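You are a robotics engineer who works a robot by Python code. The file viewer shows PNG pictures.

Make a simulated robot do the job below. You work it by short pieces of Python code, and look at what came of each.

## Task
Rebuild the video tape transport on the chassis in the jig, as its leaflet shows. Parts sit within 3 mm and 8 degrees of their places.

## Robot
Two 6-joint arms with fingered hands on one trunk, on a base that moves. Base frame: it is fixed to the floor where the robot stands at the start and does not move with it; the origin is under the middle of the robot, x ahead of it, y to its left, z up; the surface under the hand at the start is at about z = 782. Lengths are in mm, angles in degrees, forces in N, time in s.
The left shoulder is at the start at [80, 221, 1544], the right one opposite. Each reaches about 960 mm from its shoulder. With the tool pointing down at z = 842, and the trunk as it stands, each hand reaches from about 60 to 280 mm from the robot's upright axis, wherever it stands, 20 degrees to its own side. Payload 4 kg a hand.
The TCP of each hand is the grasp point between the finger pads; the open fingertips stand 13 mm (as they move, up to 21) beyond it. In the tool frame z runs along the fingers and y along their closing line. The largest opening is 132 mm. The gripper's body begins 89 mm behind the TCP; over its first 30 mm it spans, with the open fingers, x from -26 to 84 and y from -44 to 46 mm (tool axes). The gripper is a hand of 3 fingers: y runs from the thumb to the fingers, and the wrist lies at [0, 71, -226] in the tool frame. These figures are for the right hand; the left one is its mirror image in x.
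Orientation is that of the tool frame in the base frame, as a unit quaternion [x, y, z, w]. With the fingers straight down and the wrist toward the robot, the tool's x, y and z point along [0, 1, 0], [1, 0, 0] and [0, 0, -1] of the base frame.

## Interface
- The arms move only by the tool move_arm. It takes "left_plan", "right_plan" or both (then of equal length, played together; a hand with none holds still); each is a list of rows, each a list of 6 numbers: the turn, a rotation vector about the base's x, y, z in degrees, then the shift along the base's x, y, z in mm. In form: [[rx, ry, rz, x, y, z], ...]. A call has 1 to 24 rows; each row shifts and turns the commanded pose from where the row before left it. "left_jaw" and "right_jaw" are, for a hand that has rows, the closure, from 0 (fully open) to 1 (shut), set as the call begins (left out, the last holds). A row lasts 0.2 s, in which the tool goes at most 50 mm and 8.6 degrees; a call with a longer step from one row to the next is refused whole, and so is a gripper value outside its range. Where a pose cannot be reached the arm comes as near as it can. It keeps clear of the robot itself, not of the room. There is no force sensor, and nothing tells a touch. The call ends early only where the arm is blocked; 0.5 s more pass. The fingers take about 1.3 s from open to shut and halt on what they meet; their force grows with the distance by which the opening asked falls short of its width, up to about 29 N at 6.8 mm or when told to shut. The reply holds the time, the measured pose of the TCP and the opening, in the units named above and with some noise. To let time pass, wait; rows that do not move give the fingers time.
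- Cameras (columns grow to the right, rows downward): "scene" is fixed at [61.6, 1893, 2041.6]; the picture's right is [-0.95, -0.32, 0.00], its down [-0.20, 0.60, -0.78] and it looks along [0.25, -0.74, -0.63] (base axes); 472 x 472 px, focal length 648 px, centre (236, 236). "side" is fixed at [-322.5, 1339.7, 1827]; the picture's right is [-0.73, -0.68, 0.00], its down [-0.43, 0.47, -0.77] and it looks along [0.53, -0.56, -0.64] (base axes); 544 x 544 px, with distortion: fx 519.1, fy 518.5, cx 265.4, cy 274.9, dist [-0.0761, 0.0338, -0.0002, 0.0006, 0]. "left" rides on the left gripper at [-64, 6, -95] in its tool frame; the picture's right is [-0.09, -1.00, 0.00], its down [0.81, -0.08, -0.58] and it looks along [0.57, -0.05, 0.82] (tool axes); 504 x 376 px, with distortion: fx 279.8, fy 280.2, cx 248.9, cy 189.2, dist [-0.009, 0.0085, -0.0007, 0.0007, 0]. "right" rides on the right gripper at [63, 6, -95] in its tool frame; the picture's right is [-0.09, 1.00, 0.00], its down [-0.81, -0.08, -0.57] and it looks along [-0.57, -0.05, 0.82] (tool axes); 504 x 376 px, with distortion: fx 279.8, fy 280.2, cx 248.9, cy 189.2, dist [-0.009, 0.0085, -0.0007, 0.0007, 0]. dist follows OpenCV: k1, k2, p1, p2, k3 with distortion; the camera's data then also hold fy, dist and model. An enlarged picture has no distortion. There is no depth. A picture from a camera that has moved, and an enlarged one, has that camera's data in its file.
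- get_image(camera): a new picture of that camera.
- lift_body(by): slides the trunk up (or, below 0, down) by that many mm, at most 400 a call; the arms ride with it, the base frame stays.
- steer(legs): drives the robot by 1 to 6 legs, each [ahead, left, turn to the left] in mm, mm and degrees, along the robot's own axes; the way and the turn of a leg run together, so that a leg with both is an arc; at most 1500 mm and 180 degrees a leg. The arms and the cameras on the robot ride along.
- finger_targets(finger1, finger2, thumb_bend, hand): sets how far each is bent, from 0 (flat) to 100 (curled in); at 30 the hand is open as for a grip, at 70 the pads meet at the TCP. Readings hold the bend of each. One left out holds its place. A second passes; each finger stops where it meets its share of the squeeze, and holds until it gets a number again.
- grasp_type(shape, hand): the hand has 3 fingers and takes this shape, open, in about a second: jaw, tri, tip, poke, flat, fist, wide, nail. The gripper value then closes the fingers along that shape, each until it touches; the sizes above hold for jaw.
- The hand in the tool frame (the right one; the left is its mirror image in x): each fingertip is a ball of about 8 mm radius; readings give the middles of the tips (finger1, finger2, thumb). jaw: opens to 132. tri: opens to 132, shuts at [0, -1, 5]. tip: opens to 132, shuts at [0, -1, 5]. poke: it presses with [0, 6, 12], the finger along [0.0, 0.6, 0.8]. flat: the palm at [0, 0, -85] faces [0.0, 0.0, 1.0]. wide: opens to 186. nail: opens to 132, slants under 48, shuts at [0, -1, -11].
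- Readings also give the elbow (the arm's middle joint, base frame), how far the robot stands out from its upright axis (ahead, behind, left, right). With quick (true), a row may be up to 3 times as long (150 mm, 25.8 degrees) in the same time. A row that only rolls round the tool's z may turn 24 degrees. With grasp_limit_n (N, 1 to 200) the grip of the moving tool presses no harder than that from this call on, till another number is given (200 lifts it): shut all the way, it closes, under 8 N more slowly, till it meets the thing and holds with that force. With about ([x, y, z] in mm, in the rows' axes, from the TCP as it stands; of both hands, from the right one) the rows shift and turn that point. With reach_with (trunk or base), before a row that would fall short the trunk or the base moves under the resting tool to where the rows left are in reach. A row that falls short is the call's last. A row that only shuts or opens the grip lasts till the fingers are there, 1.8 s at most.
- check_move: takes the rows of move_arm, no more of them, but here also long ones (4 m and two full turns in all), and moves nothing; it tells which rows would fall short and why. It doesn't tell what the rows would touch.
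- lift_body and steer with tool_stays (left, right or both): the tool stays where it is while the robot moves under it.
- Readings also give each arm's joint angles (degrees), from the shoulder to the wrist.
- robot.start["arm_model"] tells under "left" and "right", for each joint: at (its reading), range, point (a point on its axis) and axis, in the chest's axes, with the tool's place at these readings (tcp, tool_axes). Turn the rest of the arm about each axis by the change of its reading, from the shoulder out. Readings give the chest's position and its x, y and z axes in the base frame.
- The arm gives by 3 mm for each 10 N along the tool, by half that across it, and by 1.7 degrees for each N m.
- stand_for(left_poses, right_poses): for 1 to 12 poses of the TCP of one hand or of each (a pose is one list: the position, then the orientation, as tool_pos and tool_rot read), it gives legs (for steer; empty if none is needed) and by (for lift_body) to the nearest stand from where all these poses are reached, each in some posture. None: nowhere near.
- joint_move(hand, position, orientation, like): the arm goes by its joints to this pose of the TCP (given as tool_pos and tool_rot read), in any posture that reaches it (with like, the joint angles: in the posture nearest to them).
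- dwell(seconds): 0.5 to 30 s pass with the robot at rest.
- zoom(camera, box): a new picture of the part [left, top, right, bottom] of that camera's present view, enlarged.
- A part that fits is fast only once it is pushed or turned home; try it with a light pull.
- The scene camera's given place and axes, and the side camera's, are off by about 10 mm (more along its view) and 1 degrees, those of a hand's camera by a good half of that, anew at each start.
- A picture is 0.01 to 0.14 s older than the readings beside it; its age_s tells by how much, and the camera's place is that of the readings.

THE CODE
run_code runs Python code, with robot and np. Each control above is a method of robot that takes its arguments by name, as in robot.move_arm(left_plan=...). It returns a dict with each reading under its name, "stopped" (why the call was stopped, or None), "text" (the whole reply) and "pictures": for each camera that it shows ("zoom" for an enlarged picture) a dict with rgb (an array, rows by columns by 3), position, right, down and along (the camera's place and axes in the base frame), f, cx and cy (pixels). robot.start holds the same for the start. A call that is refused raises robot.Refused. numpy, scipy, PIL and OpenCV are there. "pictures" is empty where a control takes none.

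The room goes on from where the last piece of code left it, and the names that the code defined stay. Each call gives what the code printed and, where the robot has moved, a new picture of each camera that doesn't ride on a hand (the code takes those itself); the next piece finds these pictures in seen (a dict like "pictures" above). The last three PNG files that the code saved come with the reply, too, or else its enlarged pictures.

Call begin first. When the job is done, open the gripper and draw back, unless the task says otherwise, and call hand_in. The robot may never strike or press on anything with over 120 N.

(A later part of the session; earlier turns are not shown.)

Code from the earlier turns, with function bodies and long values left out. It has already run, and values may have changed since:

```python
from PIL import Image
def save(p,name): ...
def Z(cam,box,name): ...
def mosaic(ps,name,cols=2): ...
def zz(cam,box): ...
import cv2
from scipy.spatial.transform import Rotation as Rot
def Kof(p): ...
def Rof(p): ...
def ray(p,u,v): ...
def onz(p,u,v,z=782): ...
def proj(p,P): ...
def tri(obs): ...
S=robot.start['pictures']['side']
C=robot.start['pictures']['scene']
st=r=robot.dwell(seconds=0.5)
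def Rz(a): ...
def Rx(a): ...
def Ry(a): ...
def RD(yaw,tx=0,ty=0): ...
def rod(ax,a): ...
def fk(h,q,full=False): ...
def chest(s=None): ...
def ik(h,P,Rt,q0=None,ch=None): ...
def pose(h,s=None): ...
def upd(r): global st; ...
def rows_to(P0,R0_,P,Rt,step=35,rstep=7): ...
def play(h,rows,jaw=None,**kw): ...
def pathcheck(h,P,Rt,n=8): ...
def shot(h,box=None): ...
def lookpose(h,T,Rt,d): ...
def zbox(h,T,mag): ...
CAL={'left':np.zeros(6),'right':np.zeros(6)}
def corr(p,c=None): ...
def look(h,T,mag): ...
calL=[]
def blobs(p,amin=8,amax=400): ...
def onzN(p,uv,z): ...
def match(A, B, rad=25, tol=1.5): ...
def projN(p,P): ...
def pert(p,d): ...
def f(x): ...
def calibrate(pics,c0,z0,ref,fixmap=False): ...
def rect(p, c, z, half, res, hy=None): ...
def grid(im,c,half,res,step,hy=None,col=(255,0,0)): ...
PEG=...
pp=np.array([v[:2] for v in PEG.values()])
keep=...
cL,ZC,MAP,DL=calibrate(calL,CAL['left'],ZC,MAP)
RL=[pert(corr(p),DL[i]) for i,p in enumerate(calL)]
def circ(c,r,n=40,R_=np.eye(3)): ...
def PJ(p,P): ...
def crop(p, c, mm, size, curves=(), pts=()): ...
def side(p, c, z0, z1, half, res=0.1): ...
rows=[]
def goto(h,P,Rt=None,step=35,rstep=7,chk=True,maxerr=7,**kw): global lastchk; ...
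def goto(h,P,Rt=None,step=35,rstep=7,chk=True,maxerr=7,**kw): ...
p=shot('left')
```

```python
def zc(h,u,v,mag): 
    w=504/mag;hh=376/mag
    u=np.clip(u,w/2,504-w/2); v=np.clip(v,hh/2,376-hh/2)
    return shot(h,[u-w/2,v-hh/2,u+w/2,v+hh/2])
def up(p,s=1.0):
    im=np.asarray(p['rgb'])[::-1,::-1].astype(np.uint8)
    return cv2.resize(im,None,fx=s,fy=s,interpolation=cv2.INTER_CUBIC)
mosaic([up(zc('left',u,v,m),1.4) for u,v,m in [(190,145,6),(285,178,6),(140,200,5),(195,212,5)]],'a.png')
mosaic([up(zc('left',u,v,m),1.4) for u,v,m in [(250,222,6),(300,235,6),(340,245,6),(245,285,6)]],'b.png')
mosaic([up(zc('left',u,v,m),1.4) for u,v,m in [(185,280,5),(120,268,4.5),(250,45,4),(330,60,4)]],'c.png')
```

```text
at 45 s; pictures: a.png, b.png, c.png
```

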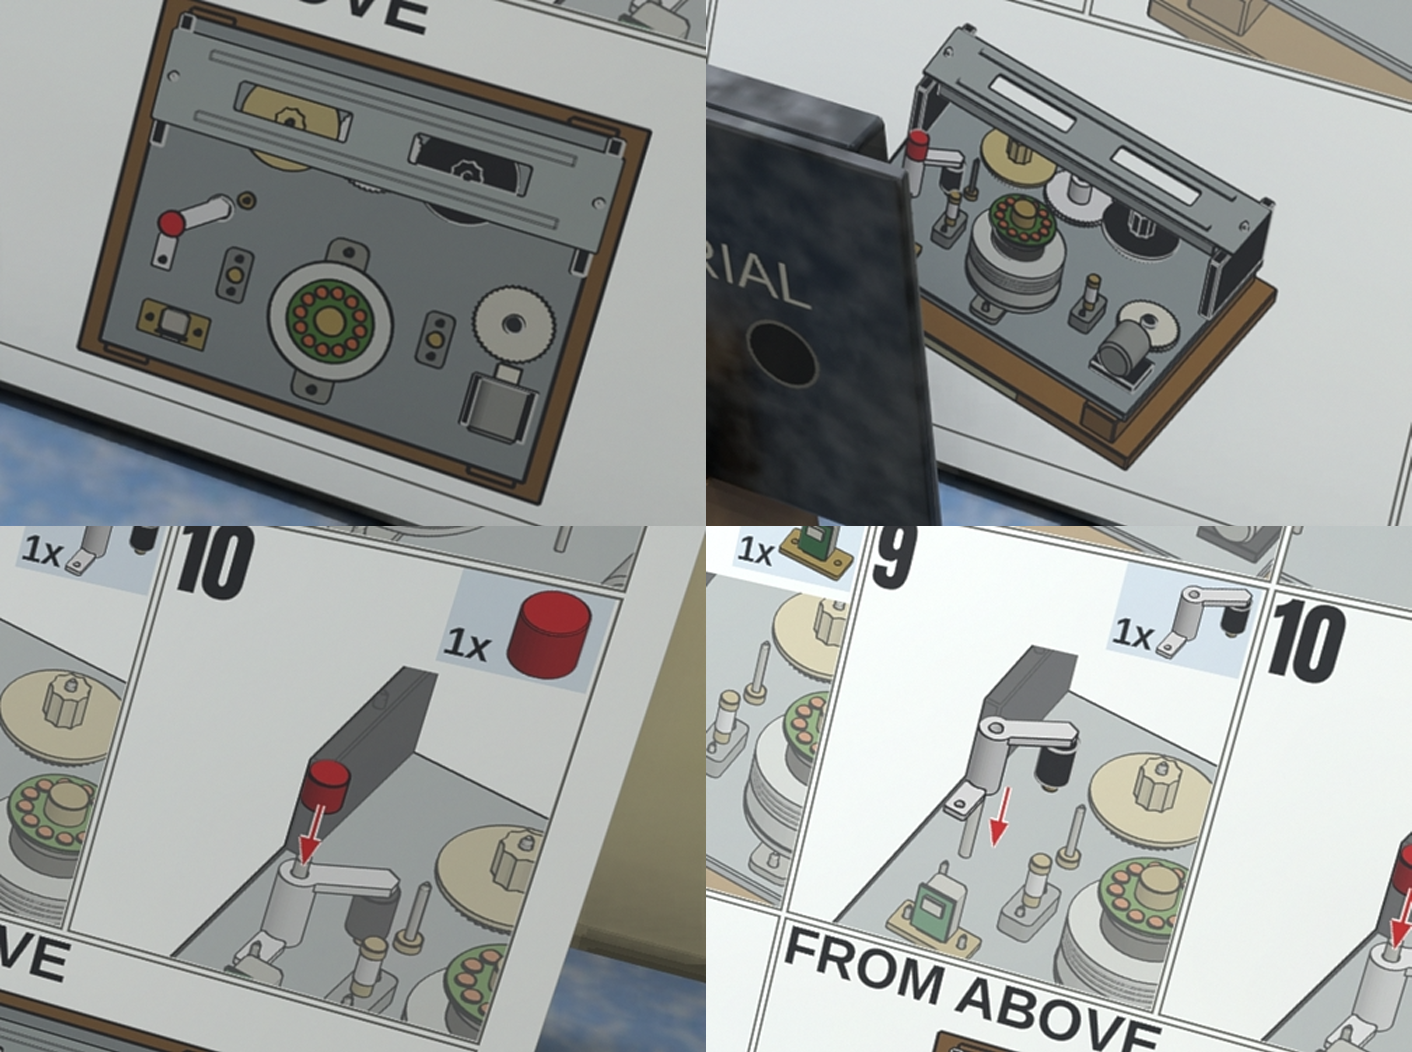

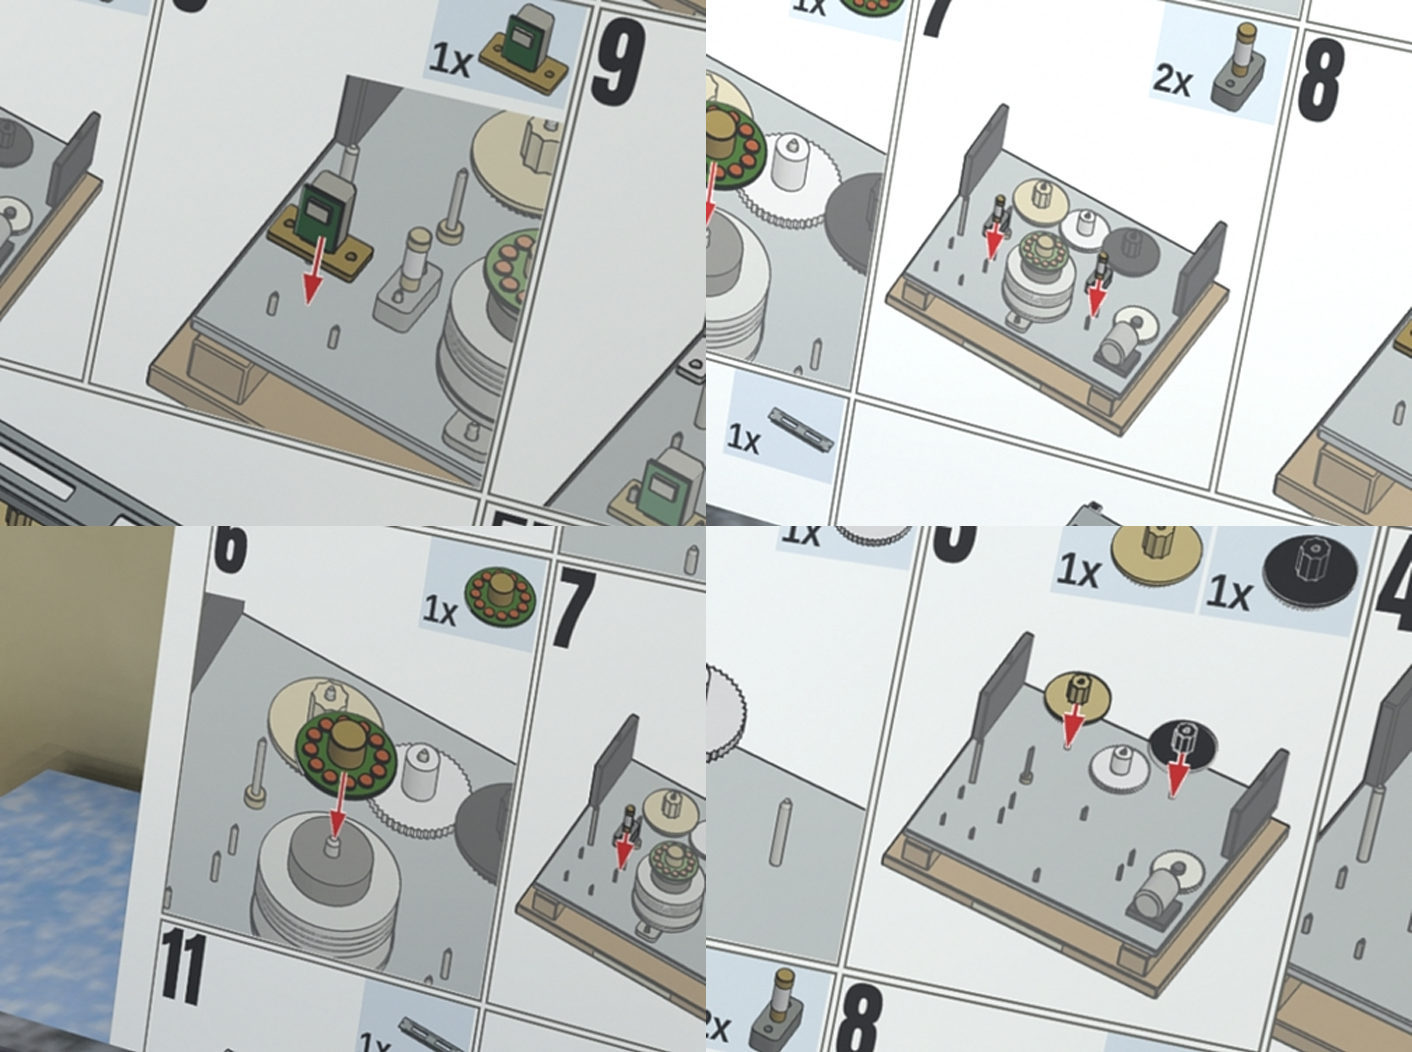

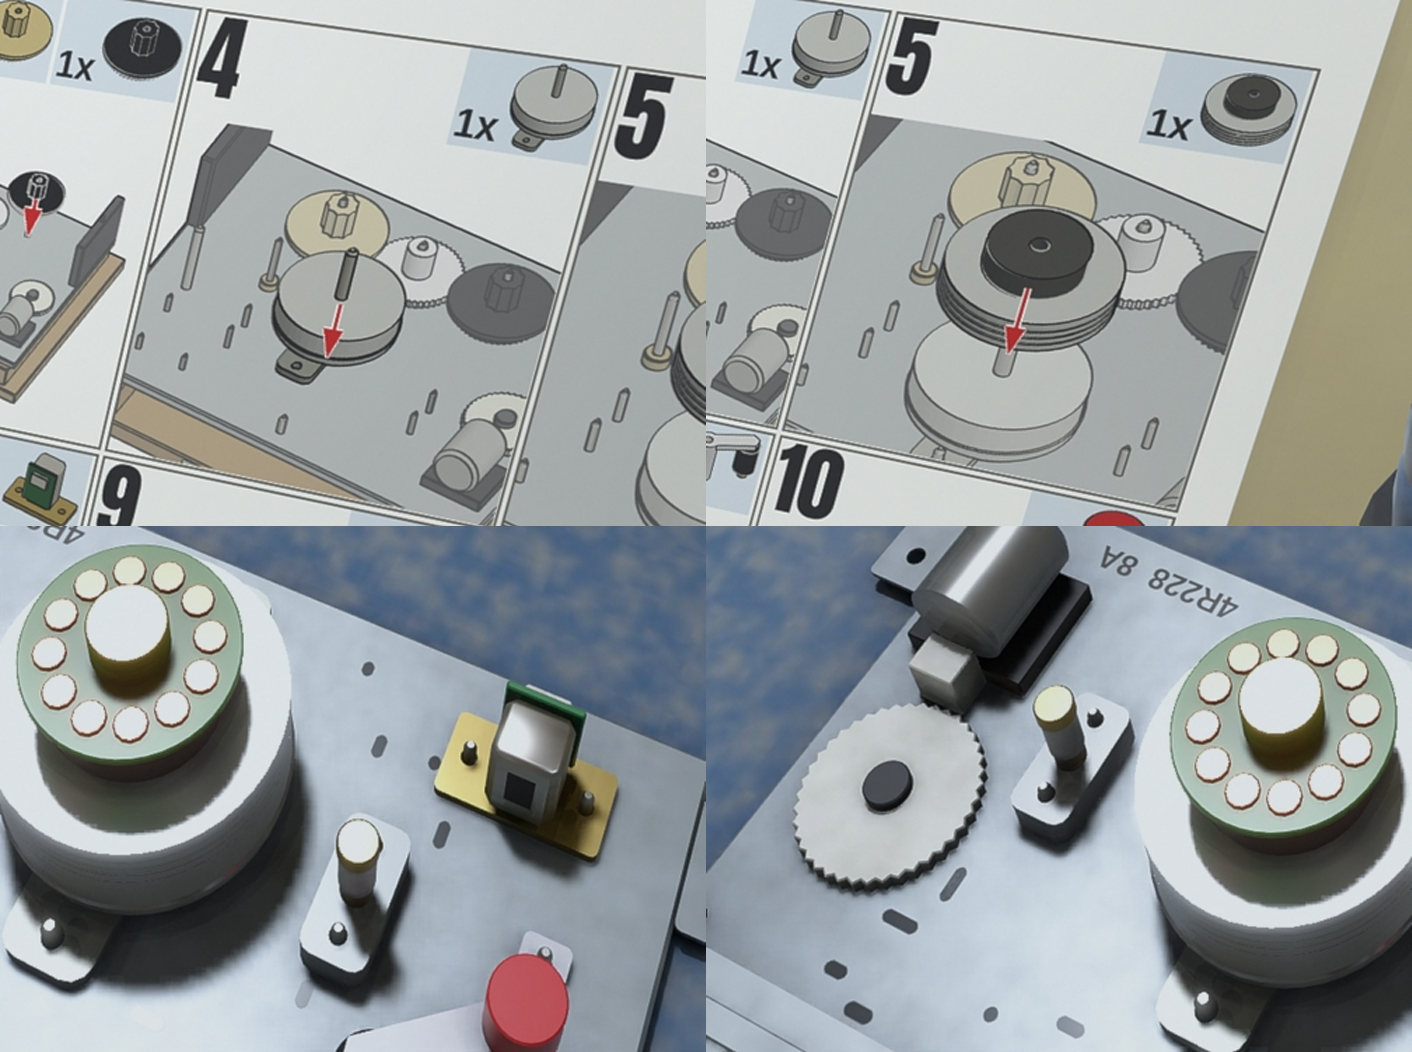

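```python
Z6=[0,0,0,0,0,0]
def jaw(h,v,n=1,**kw):
    return play(h,[Z6]*n,jaw=float(v),**kw)
ims=[]
for sh in ('jaw','tri','tip','nail'):
    upd(robot.grasp_type(shape=sh,hand='left'))
    for v in (0,0.5,0.7,0.8,0.9,1.0):
        jaw('left',v); print(sh,v,st['left_gripper_width'],st['left_fingertips'],st['left_bend'])
        if v in (0.8,1.0): ims.append(shot('left'))
    jaw('left',0)
mosaic(ims,'a.png',2)
print(tri([(S,394,397),(C,359,311)]))
```

```text
jaw 0 132.1 [[-11.8, 74.1, 5.7], [12.1, 73.1, 5.4], [0.7, -75.0, 4.9]] [30.0, 30.0, 30.0]
jaw 0.5 65.2 [[-11.6, 40.9, 5.0], [12.6, 40.2, 5.3], [-0.6, -41.4, 3.1]] [50.0, 50.0, 50.0]
jaw 0.7 37.6 [[-12.2, 25.8, 4.5], [11.9, 25.4, 4.6], [0.4, -28.8, 4.4]] [59.0, 59.0, 59.0]
jaw 0.8 25.0 [[-12.3, 17.4, 3.9], [12.4, 17.6, 4.4], [0.0, -15.9, 2.5]] [65.0, 65.0, 63.0]
jaw 0.9 13.8 [[-11.9, 15.3, 4.8], [12.6, 14.4, 4.8], [-0.2, -16.0, 3.9]] [66.0, 66.0, 66.0]
jaw 1.0 0.1 [[-12.3, 0.4, 3.1], [11.8, 0.1, 3.2], [0.9, 0.1, 1.0]] [73.0, 73.0, 73.0]
tri 0 132.3 [[-12.3, 74.1, 4.8], [11.8, 73.7, 5.0], [0.0, -75.2, 3.8]] [30.0, 30.0, 28.0]
tri 0.5 64.3 [[-12.1, 40.7, 5.5], [12.4, 40.8, 4.8], [0.2, -41.0, 4.3]] [50.0, 50.0, 50.0]
tri 0.7 39.0 [[-11.9, 26.5, 5.3], [11.8, 27.2, 4.7], [0.0, -28.6, 4.2]] [58.0, 58.0, 58.0]
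tri 0.8 24.7 [[-12.0, 20.3, 4.7], [11.9, 20.0, 4.7], [-0.6, -19.9, 2.7]] [63.0, 63.0, 63.0]
tri 0.9 14.2 [[-11.1, 13.9, 4.9], [12.0, 14.2, 5.7], [-0.1, -15.5, 3.8]] [67.0, 67.0, 66.0]
tri 1.0 0.0 [[-12.3, 1.7, 4.1], [12.4, 1.5, 4.3], [-0.4, -3.0, 2.2]] [73.0, 73.0, 73.0]
tip 0 131.1 [[-11.4, 73.8, 5.5], [12.7, 73.6, 5.5], [-0.2, -75.0, 3.9]] [30.0, 30.0, 30.0]
tip 0.5 66.3 [[-11.4, 41.6, 4.7], [12.1, 41.3, 4.5], [0.6, -42.8, 3.9]] [50.0, 50.0, 50.0]
tip 0.7 35.1 [[-11.8, 23.0, 4.6], [12.2, 22.6, 3.9], [0.3, -22.5, 2.2]] [61.0, 61.0, 60.0]
tip 0.8 25.9 [[-12.0, 20.1, 4.6], [11.5, 19.7, 4.7], [-0.4, -20.6, 3.7]] [63.0, 63.0, 62.0]
tip 0.9 14.5 [[-12.6, 14.9, 4.9], [12.3, 13.5, 4.7], [0.2, -15.2, 4.0]] [67.0, 66.0, 66.0]
tip 1.0 0.0 [[-11.6, 3.9, 3.9], [12.0, 4.1, 3.9], [0.1, -1.8, 3.0]] [72.0, 72.0, 70.0]
nail 0 131.1 [[-11.9, 73.4, 5.2], [11.8, 73.4, 4.8], [0.0, -74.5, 3.9]] [30.0, 30.0, 30.0]
nail 0.5 66.3 [[-12.0, 41.2, 1.4], [12.4, 40.0, 2.1], [0.0, -40.8, -0.2]] [51.0, 51.0, 48.0]
nail 0.7 39.5 [[-11.8, 28.8, -10.0], [12.0, 28.7, -10.8], [-0.4, -27.6, -12.7]] [62.0, 62.0, 48.0]
nail 0.8 26.1 [[-12.9, 21.3, -10.9], [12.4, 21.1, -10.7], [0.7, -22.3, -13.1]] [68.0, 68.0, 48.0]
nail 0.9 14.0 [[-12.2, 14.1, -10.6], [12.4, 15.0, -12.3], [0.2, -13.8, -13.8]] [72.0, 72.0, 52.0]
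nail 1.0 0.1 [[-12.2, 0.4, -12.1], [12.5, 2.2, -12.7], [0.2, -2.4, -16.9]] [78.0, 78.0, 62.0]
(array([151.86, 130.34, 270.29]), array([26.03, 26.03]))
at 81 s; pictures: scene, side, a.png
```

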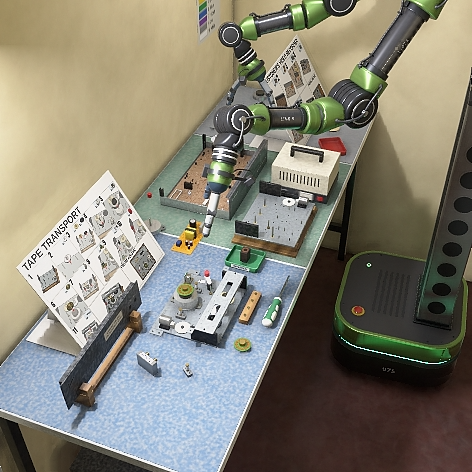

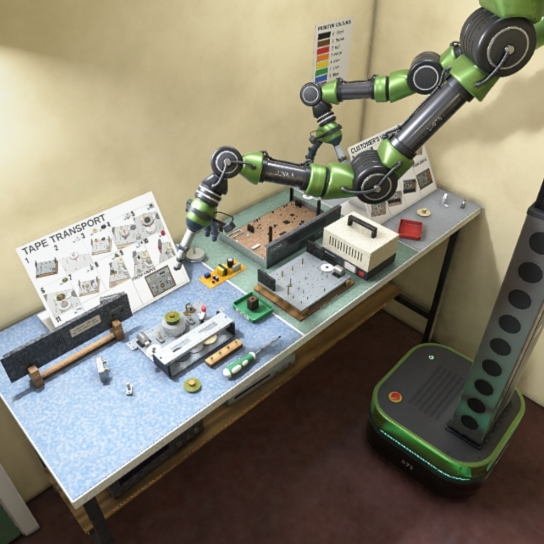

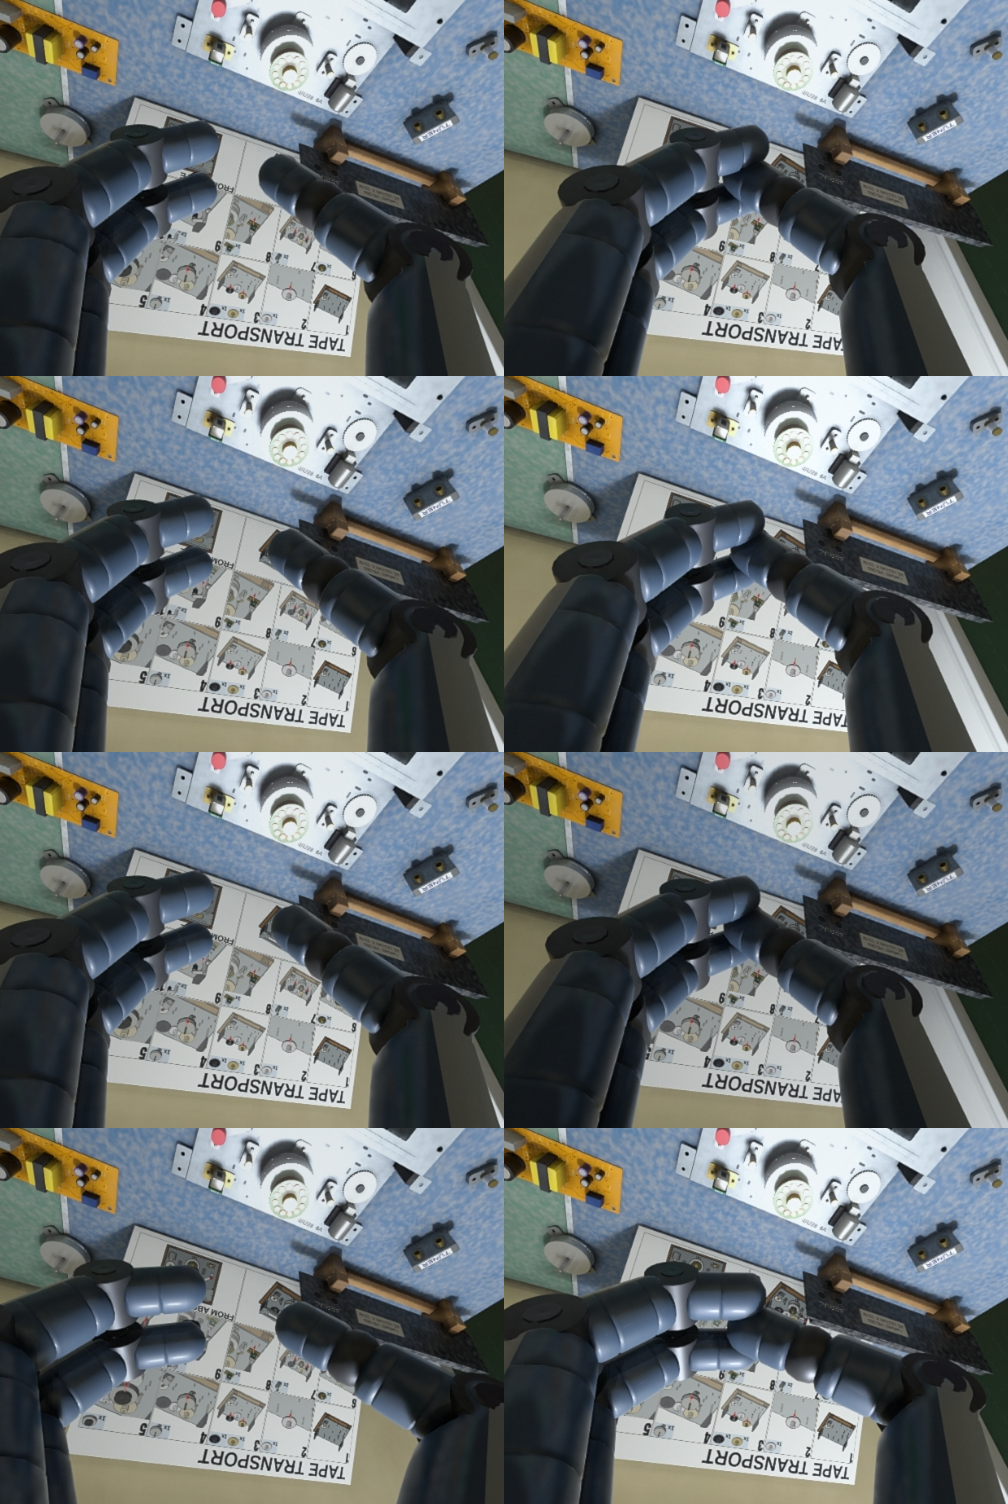

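```python
upd(robot.grasp_type(shape='jaw',hand='left'))
mosaic([zz('side',b) for b in ([300,240,520,460],[60,360,280,544])]+[zz('scene',b) for b in ([290,190,460,400],[200,300,372,472])],'a.png')
for h,P,yaw in [('right',[772,-62,800],90),('right',[701,-331,800],90),('right',[716,-449,800],90),('right',[790,-245,790],0),('left',[872,344,790],-90),('left',[797,512,790],-90),('left',[872,344,790],-135),('right',[772,-62,800],150)]:
    s=robot.stand_for(**{h+'_poses':[list(P)+list(Rot.from_matrix(RD(yaw)).as_quat())]}); print(h,P,yaw,s['text'])
```

```text
right [772, -62, 800] 90 legs: [[150.0, 0.0, 0.0], [0.0, 0.0, 30.0]]
by: -200.0
right [701, -331, 800] 90 legs: [[150.0, 0.0, 0.0]]
by: -200.0
right [716, -449, 800] 90 legs: [[150.0, 0.0, 0.0]]
by: -300.0
right [790, -245, 790] 0 legs: None
by: None
left [872, 344, 790] -90 legs: [[150.0, 0.0, 0.0], [0.0, 0.0, -30.0]]
by: -400.0
left [797, 512, 790] -90 legs: [[150.0, 150.0, 0.0], [0.0, 0.0, -15.0]]
by: -300.0
left [872, 344, 790] -135 legs: [[150.0, 0.0, 0.0], [0.0, 0.0, -15.0]]
by: -400.0
right [772, -62, 800] 150 legs: [[150.0, 0.0, 0.0]]
by: -300.0
at 82 s; pictures: scene, side, a.png
```

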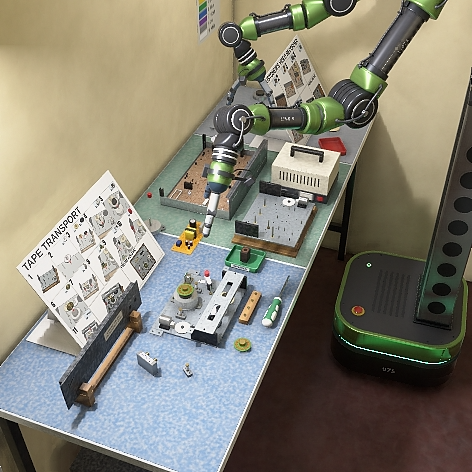

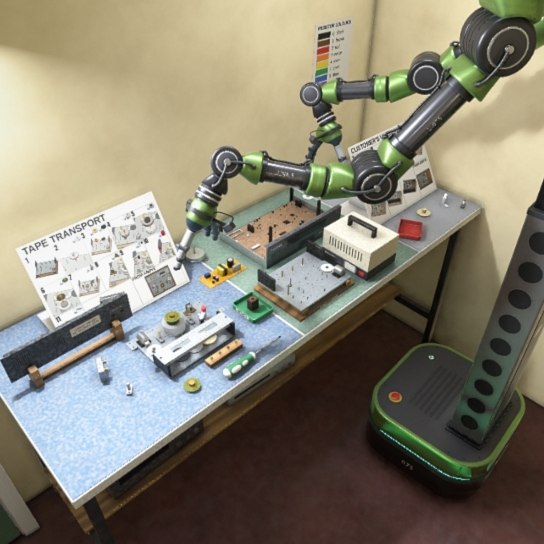

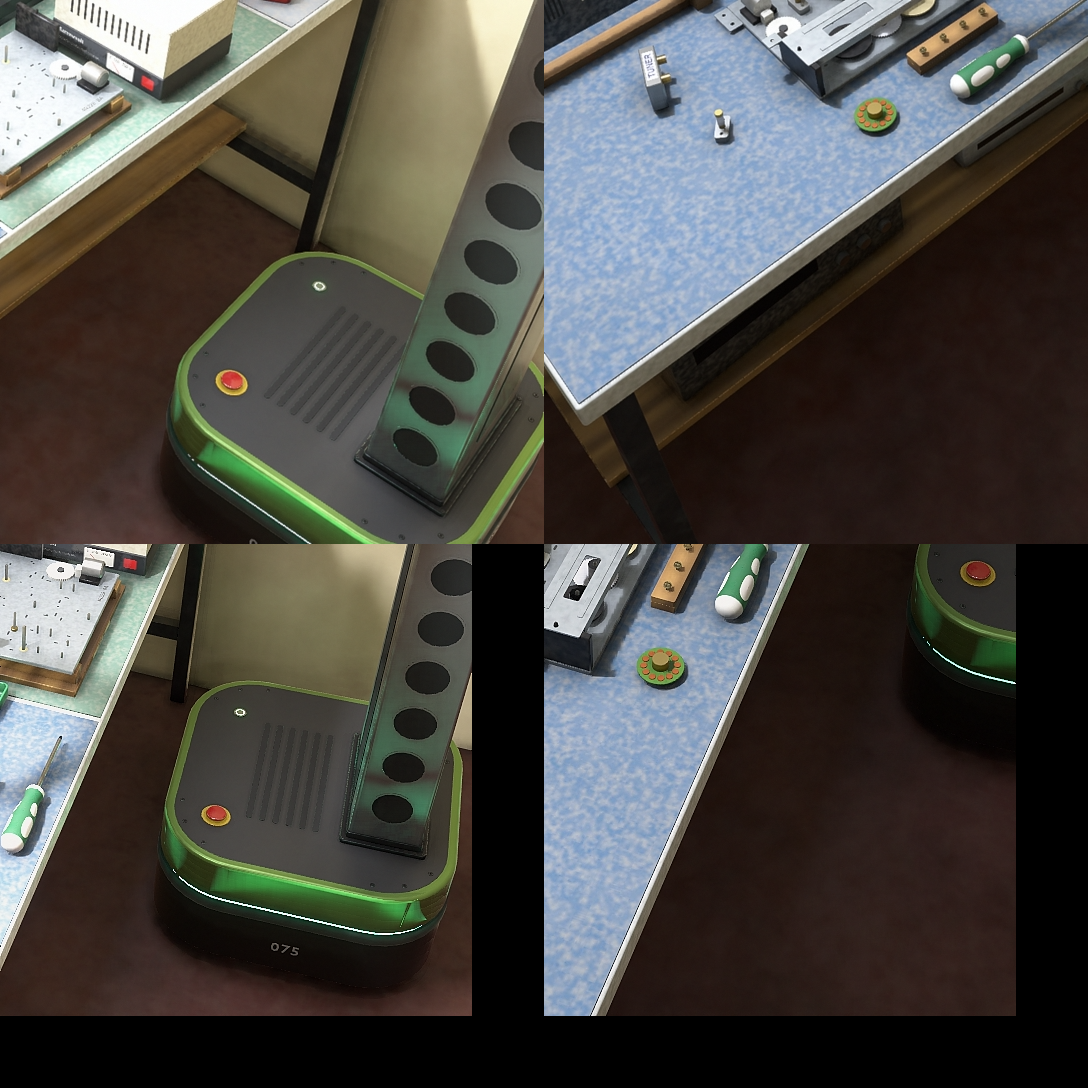

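```python
def ony(p,u,v,y):
    d=ray(p,u,v); o=np.array(p['position'],float); return o+d*(y-o[1])/d[1]
for y in (-350,-400,-450): print(ony(S,399,291.3,y))
print('leg foot',onz(S,423,341,0),onz(C,342,258,0))
print('base corners',onz(S,372,395,280),onz(S,410,345,280),onz(C,349,262,280),onz(C,337,310,280))
goto('left',[330,480,1000],RD(-90,0,-15))
p=shot('left'); save(p,'a.png')
print(st['text'])
```

```text
[ 428.22 -350.    285.9 ]
[ 450.44 -400.    240.3 ]
[ 472.65 -450.    194.7 ]
leg foot [ 287.22 -428.84    0.  ] [ 324.6  -499.06    0.  ]
base corners [193.99 210.73 280.  ] [ 221.6  -102.26  280.  ] [ 256.3  -155.32  280.  ] [247.53 131.55 280.  ]
time_s: 84.3
left_tool_pos: [330.9, 483.2, 1002.5]
left_tool_rot: [0.991, 0.002, -0.132, 0.0]
left_gripper_width: 131.7
left_shape: jaw
left_bend: [30.0, 30.0, 27.0]
left_fingertips: [[-12.4, 75.2, 4.8], [11.0, 73.3, 4.6], [-0.5, -75.2, 4.0]]
left_joint angles: [31.8, -2.6, 0.0, 108.0, -40.7, -92.0, -133.5]
left_elbow: [97.7, 229.2, 1170.7]
right_tool_pos: [597.7, 64.7, 1020.4]
right_tool_rot: [0.707, 0.707, -0.002, 0.0]
right_gripper_width: 131.9
right_shape: jaw
right_bend: [30.0, 30.0, 30.0]
right_fingertips: [[11.9, 74.6, 5.5], [-11.6, 73.9, 4.9], [0.0, -74.7, 4.5]]
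right_joint angles: [-25.9, 52.9, 0.0, 26.5, 18.0, -115.3, 28.3]
right_elbow: [369.1, -78.0, 1349.8]
left joints allow a turn about the tool's z of: [40.0, -40.0]
trunk travel left (down, up): [-796.0, 44.0]
robot x, y, heading: [-0.3, -1.2, -0.1]
stands out: [734.0, 290.0, 569.0, 315.0]
chest position: [3.9, 2.0, 1543.2]
chest axes: [[1.0, 0.0, -0.0025], [0.0, 1.0, -0.0011], [0.0025, 0.0011, 1.0]]
at 84 s; pictures: scene, side, a.png
```

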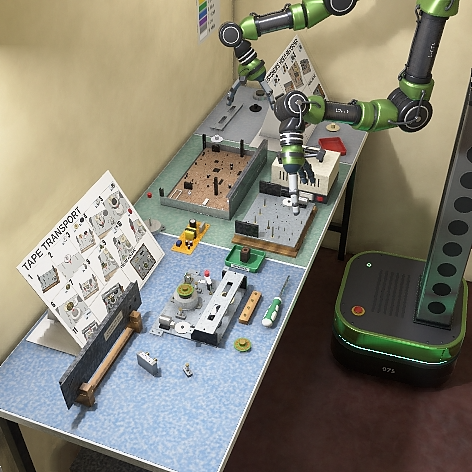

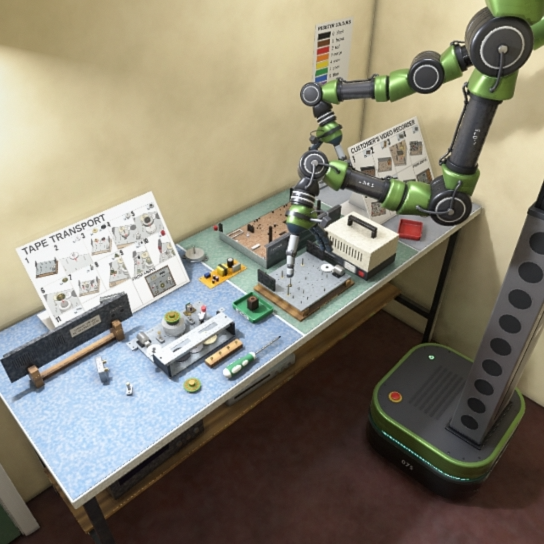

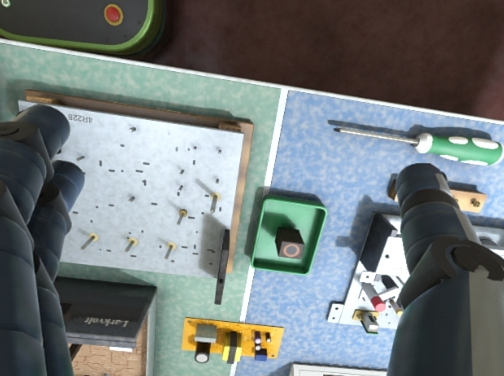

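```python
pc=corr(p); print('base front',onz(pc,60,50,270),onz(pc,130,47,270),onz(pc,160,10,270),'table edge',onz(pc,10,42),onz(pc,490,121))
r=upd(robot.steer(legs=[[0,520,0]])); print(r['text'])
```

```text
base front [249.1   -6.04 270.  ] [224.32 177.9  270.  ] [131.06 258.39 270.  ] table edge [276.44 241.14 782.  ] [308.56 772.92 782.  ]
time_s: 87.5
left_tool_pos: [329.0, 1000.6, 1002.1]
left_tool_rot: [0.991, 0.002, -0.132, 0.002]
left_gripper_width: 131.7
left_shape: jaw
left_bend: [30.0, 30.0, 27.0]
left_fingertips: [[-12.4, 75.2, 4.8], [11.0, 73.3, 4.6], [-0.5, -75.2, 4.0]]
left_joint angles: [31.5, -2.8, 0.0, 108.3, -40.8, -92.3, -133.4]
left_elbow: [96.5, 749.2, 1166.5]
right_tool_pos: [598.3, 583.0, 1020.0]
right_tool_rot: [0.706, 0.708, -0.003, 0.0]
right_gripper_width: 131.9
right_shape: jaw
right_bend: [30.0, 30.0, 30.0]
right_fingertips: [[11.9, 74.6, 5.5], [-11.6, 73.9, 4.9], [0.0, -74.7, 4.5]]
right_joint angles: [-25.8, 52.6, 0.0, 27.0, 18.0, -115.5, 28.3]
right_elbow: [372.7, 434.9, 1346.0]
trunk travel left (down, up): [-796.0, 44.0]
robot x, y, heading: [-0.2, 517.8, -0.3]
stands out: [734.0, 290.0, 569.0, 310.0]
chest position: [4.6, 523.3, 1543.2]
chest axes: [[1.0, 0.0013, -0.0026], [-0.0013, 1.0, -0.004], [0.0026, 0.004, 1.0]]
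at 88 s; pictures: scene, side
```

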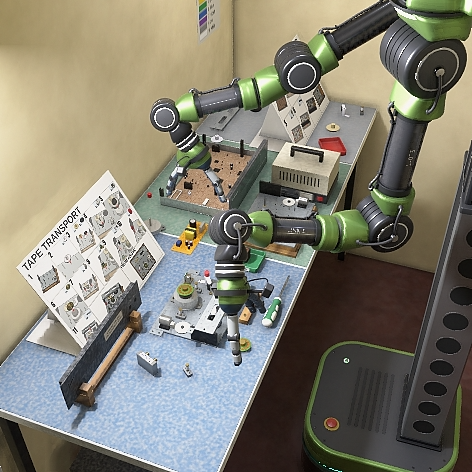

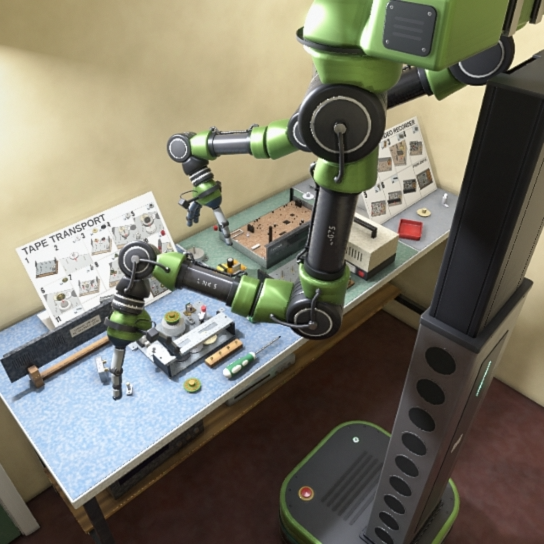

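```python
T=[412,375,817]
cands=[(90,0,0,280),(90,15,0,260),(115,15,0,265),(135,10,-10,290),(125,-5,5,300),(90,0,15,290),(90,10,-20,280),(65,0,-15,290),(45,0,-20,300),(20,-5,-25,310),(70,-10,-5,310)]
for by in (518,680):
  ch=(np.array([5,by+3,1543]),np.eye(3))
  for yaw,ty,tx,d in cands:
    Rt=RD(yaw,tx,ty); P=lookpose('right',T,Rt,d); q,e=ik('right',P,Rt,q0=[0,0,0,100,38,-90,100],ch=ch)
    print(by,yaw,ty,tx,P,q,round(e,1))
```

```text
518 90 0 0 [315.38 383.   951.62] [107.   -66.     0.   110.94  73.66 -42.01 107.46] 150.0
518 90 15 0 [360.29 382.   953.25] [107.   -66.     0.   100.82  98.83 -43.02  73.71] 211.3
518 115 15 0 [360.53 359.   957.95] [ 34.39 -43.8    0.   121.97  31.31 -34.85 172.  ] 209.5
518 135 10 -10 [371.82 307.76 974.49] [ 25.14 -27.78   0.   122.33  17.75 -59.51 172.  ] 143.5
518 125 -5 5 [300.88 323.14 956.71] [ 36.89 -50.38   0.   124.67  32.38 -27.91 172.  ] 108.0
518 90 0 15 [309.68 420.18 952.76] [-43.15 -13.72   0.   106.52 136.86 115.   116.78] 49.2
518 90 10 -20 [340.23 331.44 960.08] [ 81.65 -58.05   0.   127.82  35.95 -51.96 172.  ] 198.1
518 65 0 -15 [307.12 392.18 957.16] [ -23.36  -20.85    0.    119.01  -17.84 -115.    -47.09] 5.7
518 45 0 -20 [305.08 420.84 962.  ] [ -27.4   -22.64    0.    120.73   -6.36 -115.    -19.58] 8.9
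518 20 -5 -25 [317.54 475.94 955.79] [ -42.55  -16.59    0.    115.5     2.51 -114.5    25.97] 0.0
518 70 -10 -5 [279.93 420.43 954.37] [ -42.94  -23.73    0.    118.34  -24.54 -115.    -31.05] 25.2
680 90 0 0 [315.38 383.   951.62] [ 67.43 -48.26   0.   122.56  35.32 -31.68 172.  ] 146.8
680 90 15 0 [360.29 382.   953.25] [ 58.85 -41.48   0.   120.42  30.07 -34.85 172.  ] 206.0
680 115 15 0 [360.53 359.   957.95] [ 42.85 -30.02   0.   120.61  14.05 -47.79 172.  ] 149.1
680 135 10 -10 [371.82 307.76 974.49] [ 33.95 -13.19   0.   115.62   2.8  -72.05 172.  ] 75.3
680 125 -5 5 [300.88 323.14 956.71] [ 50.15 -36.26   0.   123.04  18.64 -40.34 172.  ] 48.9
680 90 0 15 [309.68 420.18 952.76] [ 61.88 -54.88   0.   123.26  36.8  -17.47 172.  ] 158.8
680 90 10 -20 [340.23 331.44 960.08] [ 65.53 -29.54   0.   118.04  26.77 -59.88 172.  ] 176.1
680 65 0 -15 [307.12 392.18 957.16] [  14.58  -22.05    0.    120.24  -25.24 -101.98  -84.12] 0.0
680 45 0 -20 [305.08 420.84 962.  ] [  12.46  -24.64    0.    122.78  -17.8  -108.56  -61.64] 0.0
680 20 -5 -25 [317.54 475.94 955.79] [  -6.43  -27.86    0.    123.3    -7.69 -109.33  -12.54] 0.0
680 70 -10 -5 [279.93 420.43 954.37] [  -6.54  -31.29    0.    123.98  -35.67 -100.28  -63.68] 0.0
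at 88 s; pictures: none, as the robot has not moved
```

```python
QN=[15,-10,0,105,-38,-85,-105]
for by in (518,680):
  ch=(np.array([5,by+3,1543]),np.eye(3))
  for yaw,ty,tx,d in cands:
    Rt=RD(yaw,tx,ty); P=lookpose('right',T,Rt,d); q,e=ik('right',P,Rt,q0=QN,ch=ch)
    print(by,yaw,ty,tx,P,q,round(e,1))
```

```text
518 90 0 0 [315.38 383.   951.62] [ -32.85  -16.13    0.    112.94  -36.45 -115.    -68.07] 4.7
518 90 15 0 [360.29 382.   953.25] [ -22.93   -4.85    0.    100.93  -34.8  -115.    -84.66] 25.7
518 115 15 0 [360.53 359.   957.95] [ -26.13   -6.79    0.    104.5   -42.17 -108.11 -104.34] 0.0
518 135 10 -10 [371.82 307.76 974.49] [ -11.1   -11.8     0.    114.15  -29.4   -91.16 -131.9 ] 0.0
518 125 -5 5 [300.88 323.14 956.71] [-29.54 -32.15   0.   123.19 -44.54 -83.2  -91.56] 0.0
518 90 0 15 [309.68 420.18 952.76] [ -43.15  -13.74    0.    106.54  -43.14 -115.    -63.22] 49.3
518 90 10 -20 [340.23 331.44 960.08] [  -4.35  -12.44    0.    112.61  -20.76 -108.89  -96.06] 0.0
518 65 0 -15 [307.12 392.18 957.16] [ -23.36  -20.85    0.    119.01  -17.84 -115.    -47.09] 5.7
518 45 0 -20 [305.08 420.84 962.  ] [ -27.4   -22.64    0.    120.73   -6.36 -115.    -19.58] 8.9
518 20 -5 -25 [317.54 475.94 955.79] [ -42.55  -16.59    0.    115.5     2.51 -114.5    25.97] 0.0
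518 70 -10 -5 [279.93 420.43 954.37] [ -42.94  -23.73    0.    118.34  -24.54 -115.    -31.05] 25.2
680 90 0 0 [315.38 383.   951.62] [  1.82 -22.63   0.   117.94 -40.09 -93.05 -94.96] 0.0
680 90 15 0 [360.29 382.   953.25] [   1.43   -6.69    0.    103.62  -42.35 -105.81 -105.76] 0.0
680 115 15 0 [360.53 359.   957.95] [   2.54  -12.      0.    109.37  -41.49  -88.69 -125.41] 0.0
680 135 10 -10 [371.82 307.76 974.49] [  19.25   -9.96    0.    112.5   -20.26  -78.66 -158.92] 0.0
680 125 -5 5 [300.88 323.14 956.71] [  26.37  -32.98    0.    123.63  -21.56  -50.03 -142.01] 0.0
680 90 0 15 [309.68 420.18 952.76] [ -20.52  -20.94    0.    112.61  -53.66 -107.8   -79.48] 0.0
680 90 10 -20 [340.23 331.44 960.08] [  24.99   -7.83    0.    108.41  -22.09  -98.51 -123.83] 0.0
680 65 0 -15 [307.12 392.18 957.16] [  14.58  -22.05    0.    120.24  -25.24 -101.98  -84.12] 0.0
680 45 0 -20 [305.08 420.84 962.  ] [  12.46  -24.64    0.    122.78  -17.8  -108.56  -61.64] 0.0
680 20 -5 -25 [317.54 475.94 955.79] [  -6.43  -27.86    0.    123.3    -7.69 -109.33  -12.54] 0.0
680 70 -10 -5 [279.93 420.43 954.37] [  -6.54  -31.29    0.    123.98  -35.67 -100.28  -63.68] 0.0
at 88 s; pictures: none, as the robot has not moved
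```

```python
def viewat(h,T,Rt,d,mag,**kw):
    goto(h,lookpose(h,T,Rt,d),Rt,**kw); upd(robot.dwell(seconds=0.5))
    return corr(look(h,T,mag))
G1=[492,972,790]
g1=[]
g1.append(viewat('left',G1,RD(-90,0,-15),230,5))
g1.append(viewat('left',G1,RD(-125,-10,10),240,5))
g1.append(viewat('left',G1,RD(-50,-10,15),240,5))
mosaic([up(p,1.3) for p in g1],'a.png',2)
```

```text
at 96 s; pictures: scene, side, a.png
```

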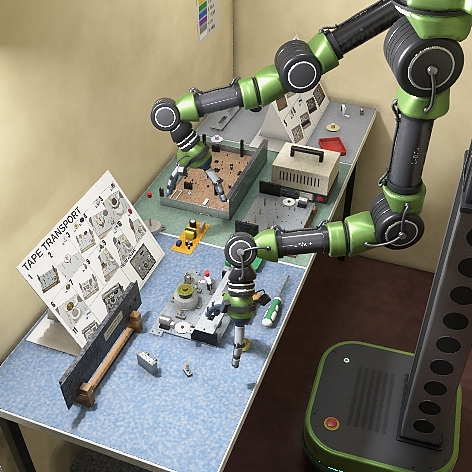

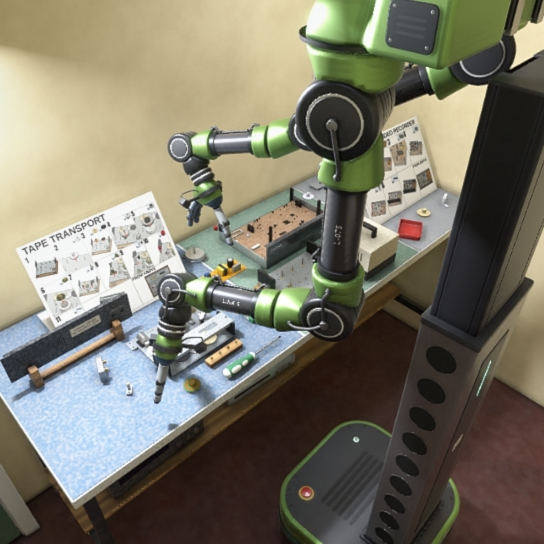

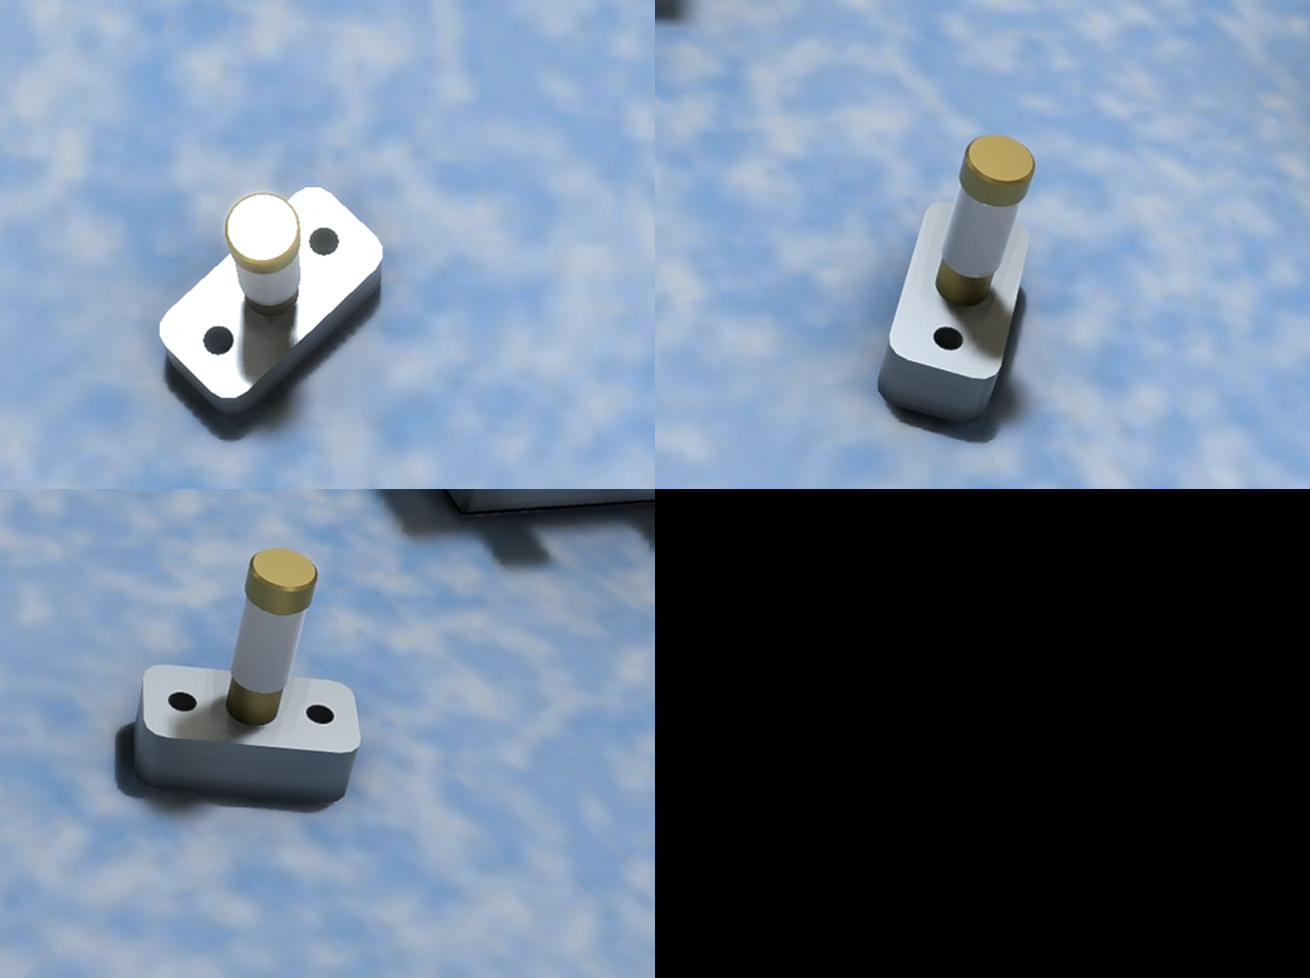

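```python
def U(p,X,Y,s=1.3):
    H,W=p['rgb'].shape[:2]; X=X%int(round(W*s)); Y=Y%int(round(H*s))
    return (p,W-1-((X+.5)/s-.5),H-1-((Y+.5)/s-.5))
hA=tri([U(g1[0],218,340),U(g1[1],948,338),U(g1[2],182,701)]); hB=tri([U(g1[0],324,241),U(g1[2],320,714)]); tp=tri([U(g1[0],263,228),U(g1[1],999,158),U(g1[2],282,569)])
print(hA,hB,tp)
zt=hA[0][2]
c=(hA[0]+hB[0])/2
mosaic([grid(rect(p,c,zt,25,0.1),c,25,0.1,5) for p in g1]+[side(g1[2],c,775,825,25,0.1)[0]],'a.png',2)
ST=[385,850,790]; s1=[]
s1.append(viewat('left',ST,RD(-60,-10,10),260,4))
s1.append(viewat('left',ST,RD(-90,0,-20),240,4))
s1.append(viewat('left',ST,RD(-125,-20,0),260,4))
mosaic([up(p,1.3) for p in s1],'b.png',2)
```

```text
(array([478.03, 984.93, 792.14]), array([0.81, 0.49, 0.45])) (array([490.81, 972.48, 793.46]), array([0.35, 0.35])) (array([484.9 , 979.08, 814.7 ]), array([0.89, 0.53, 0.51]))
at 103 s; pictures: scene, side, a.png, b.png
```

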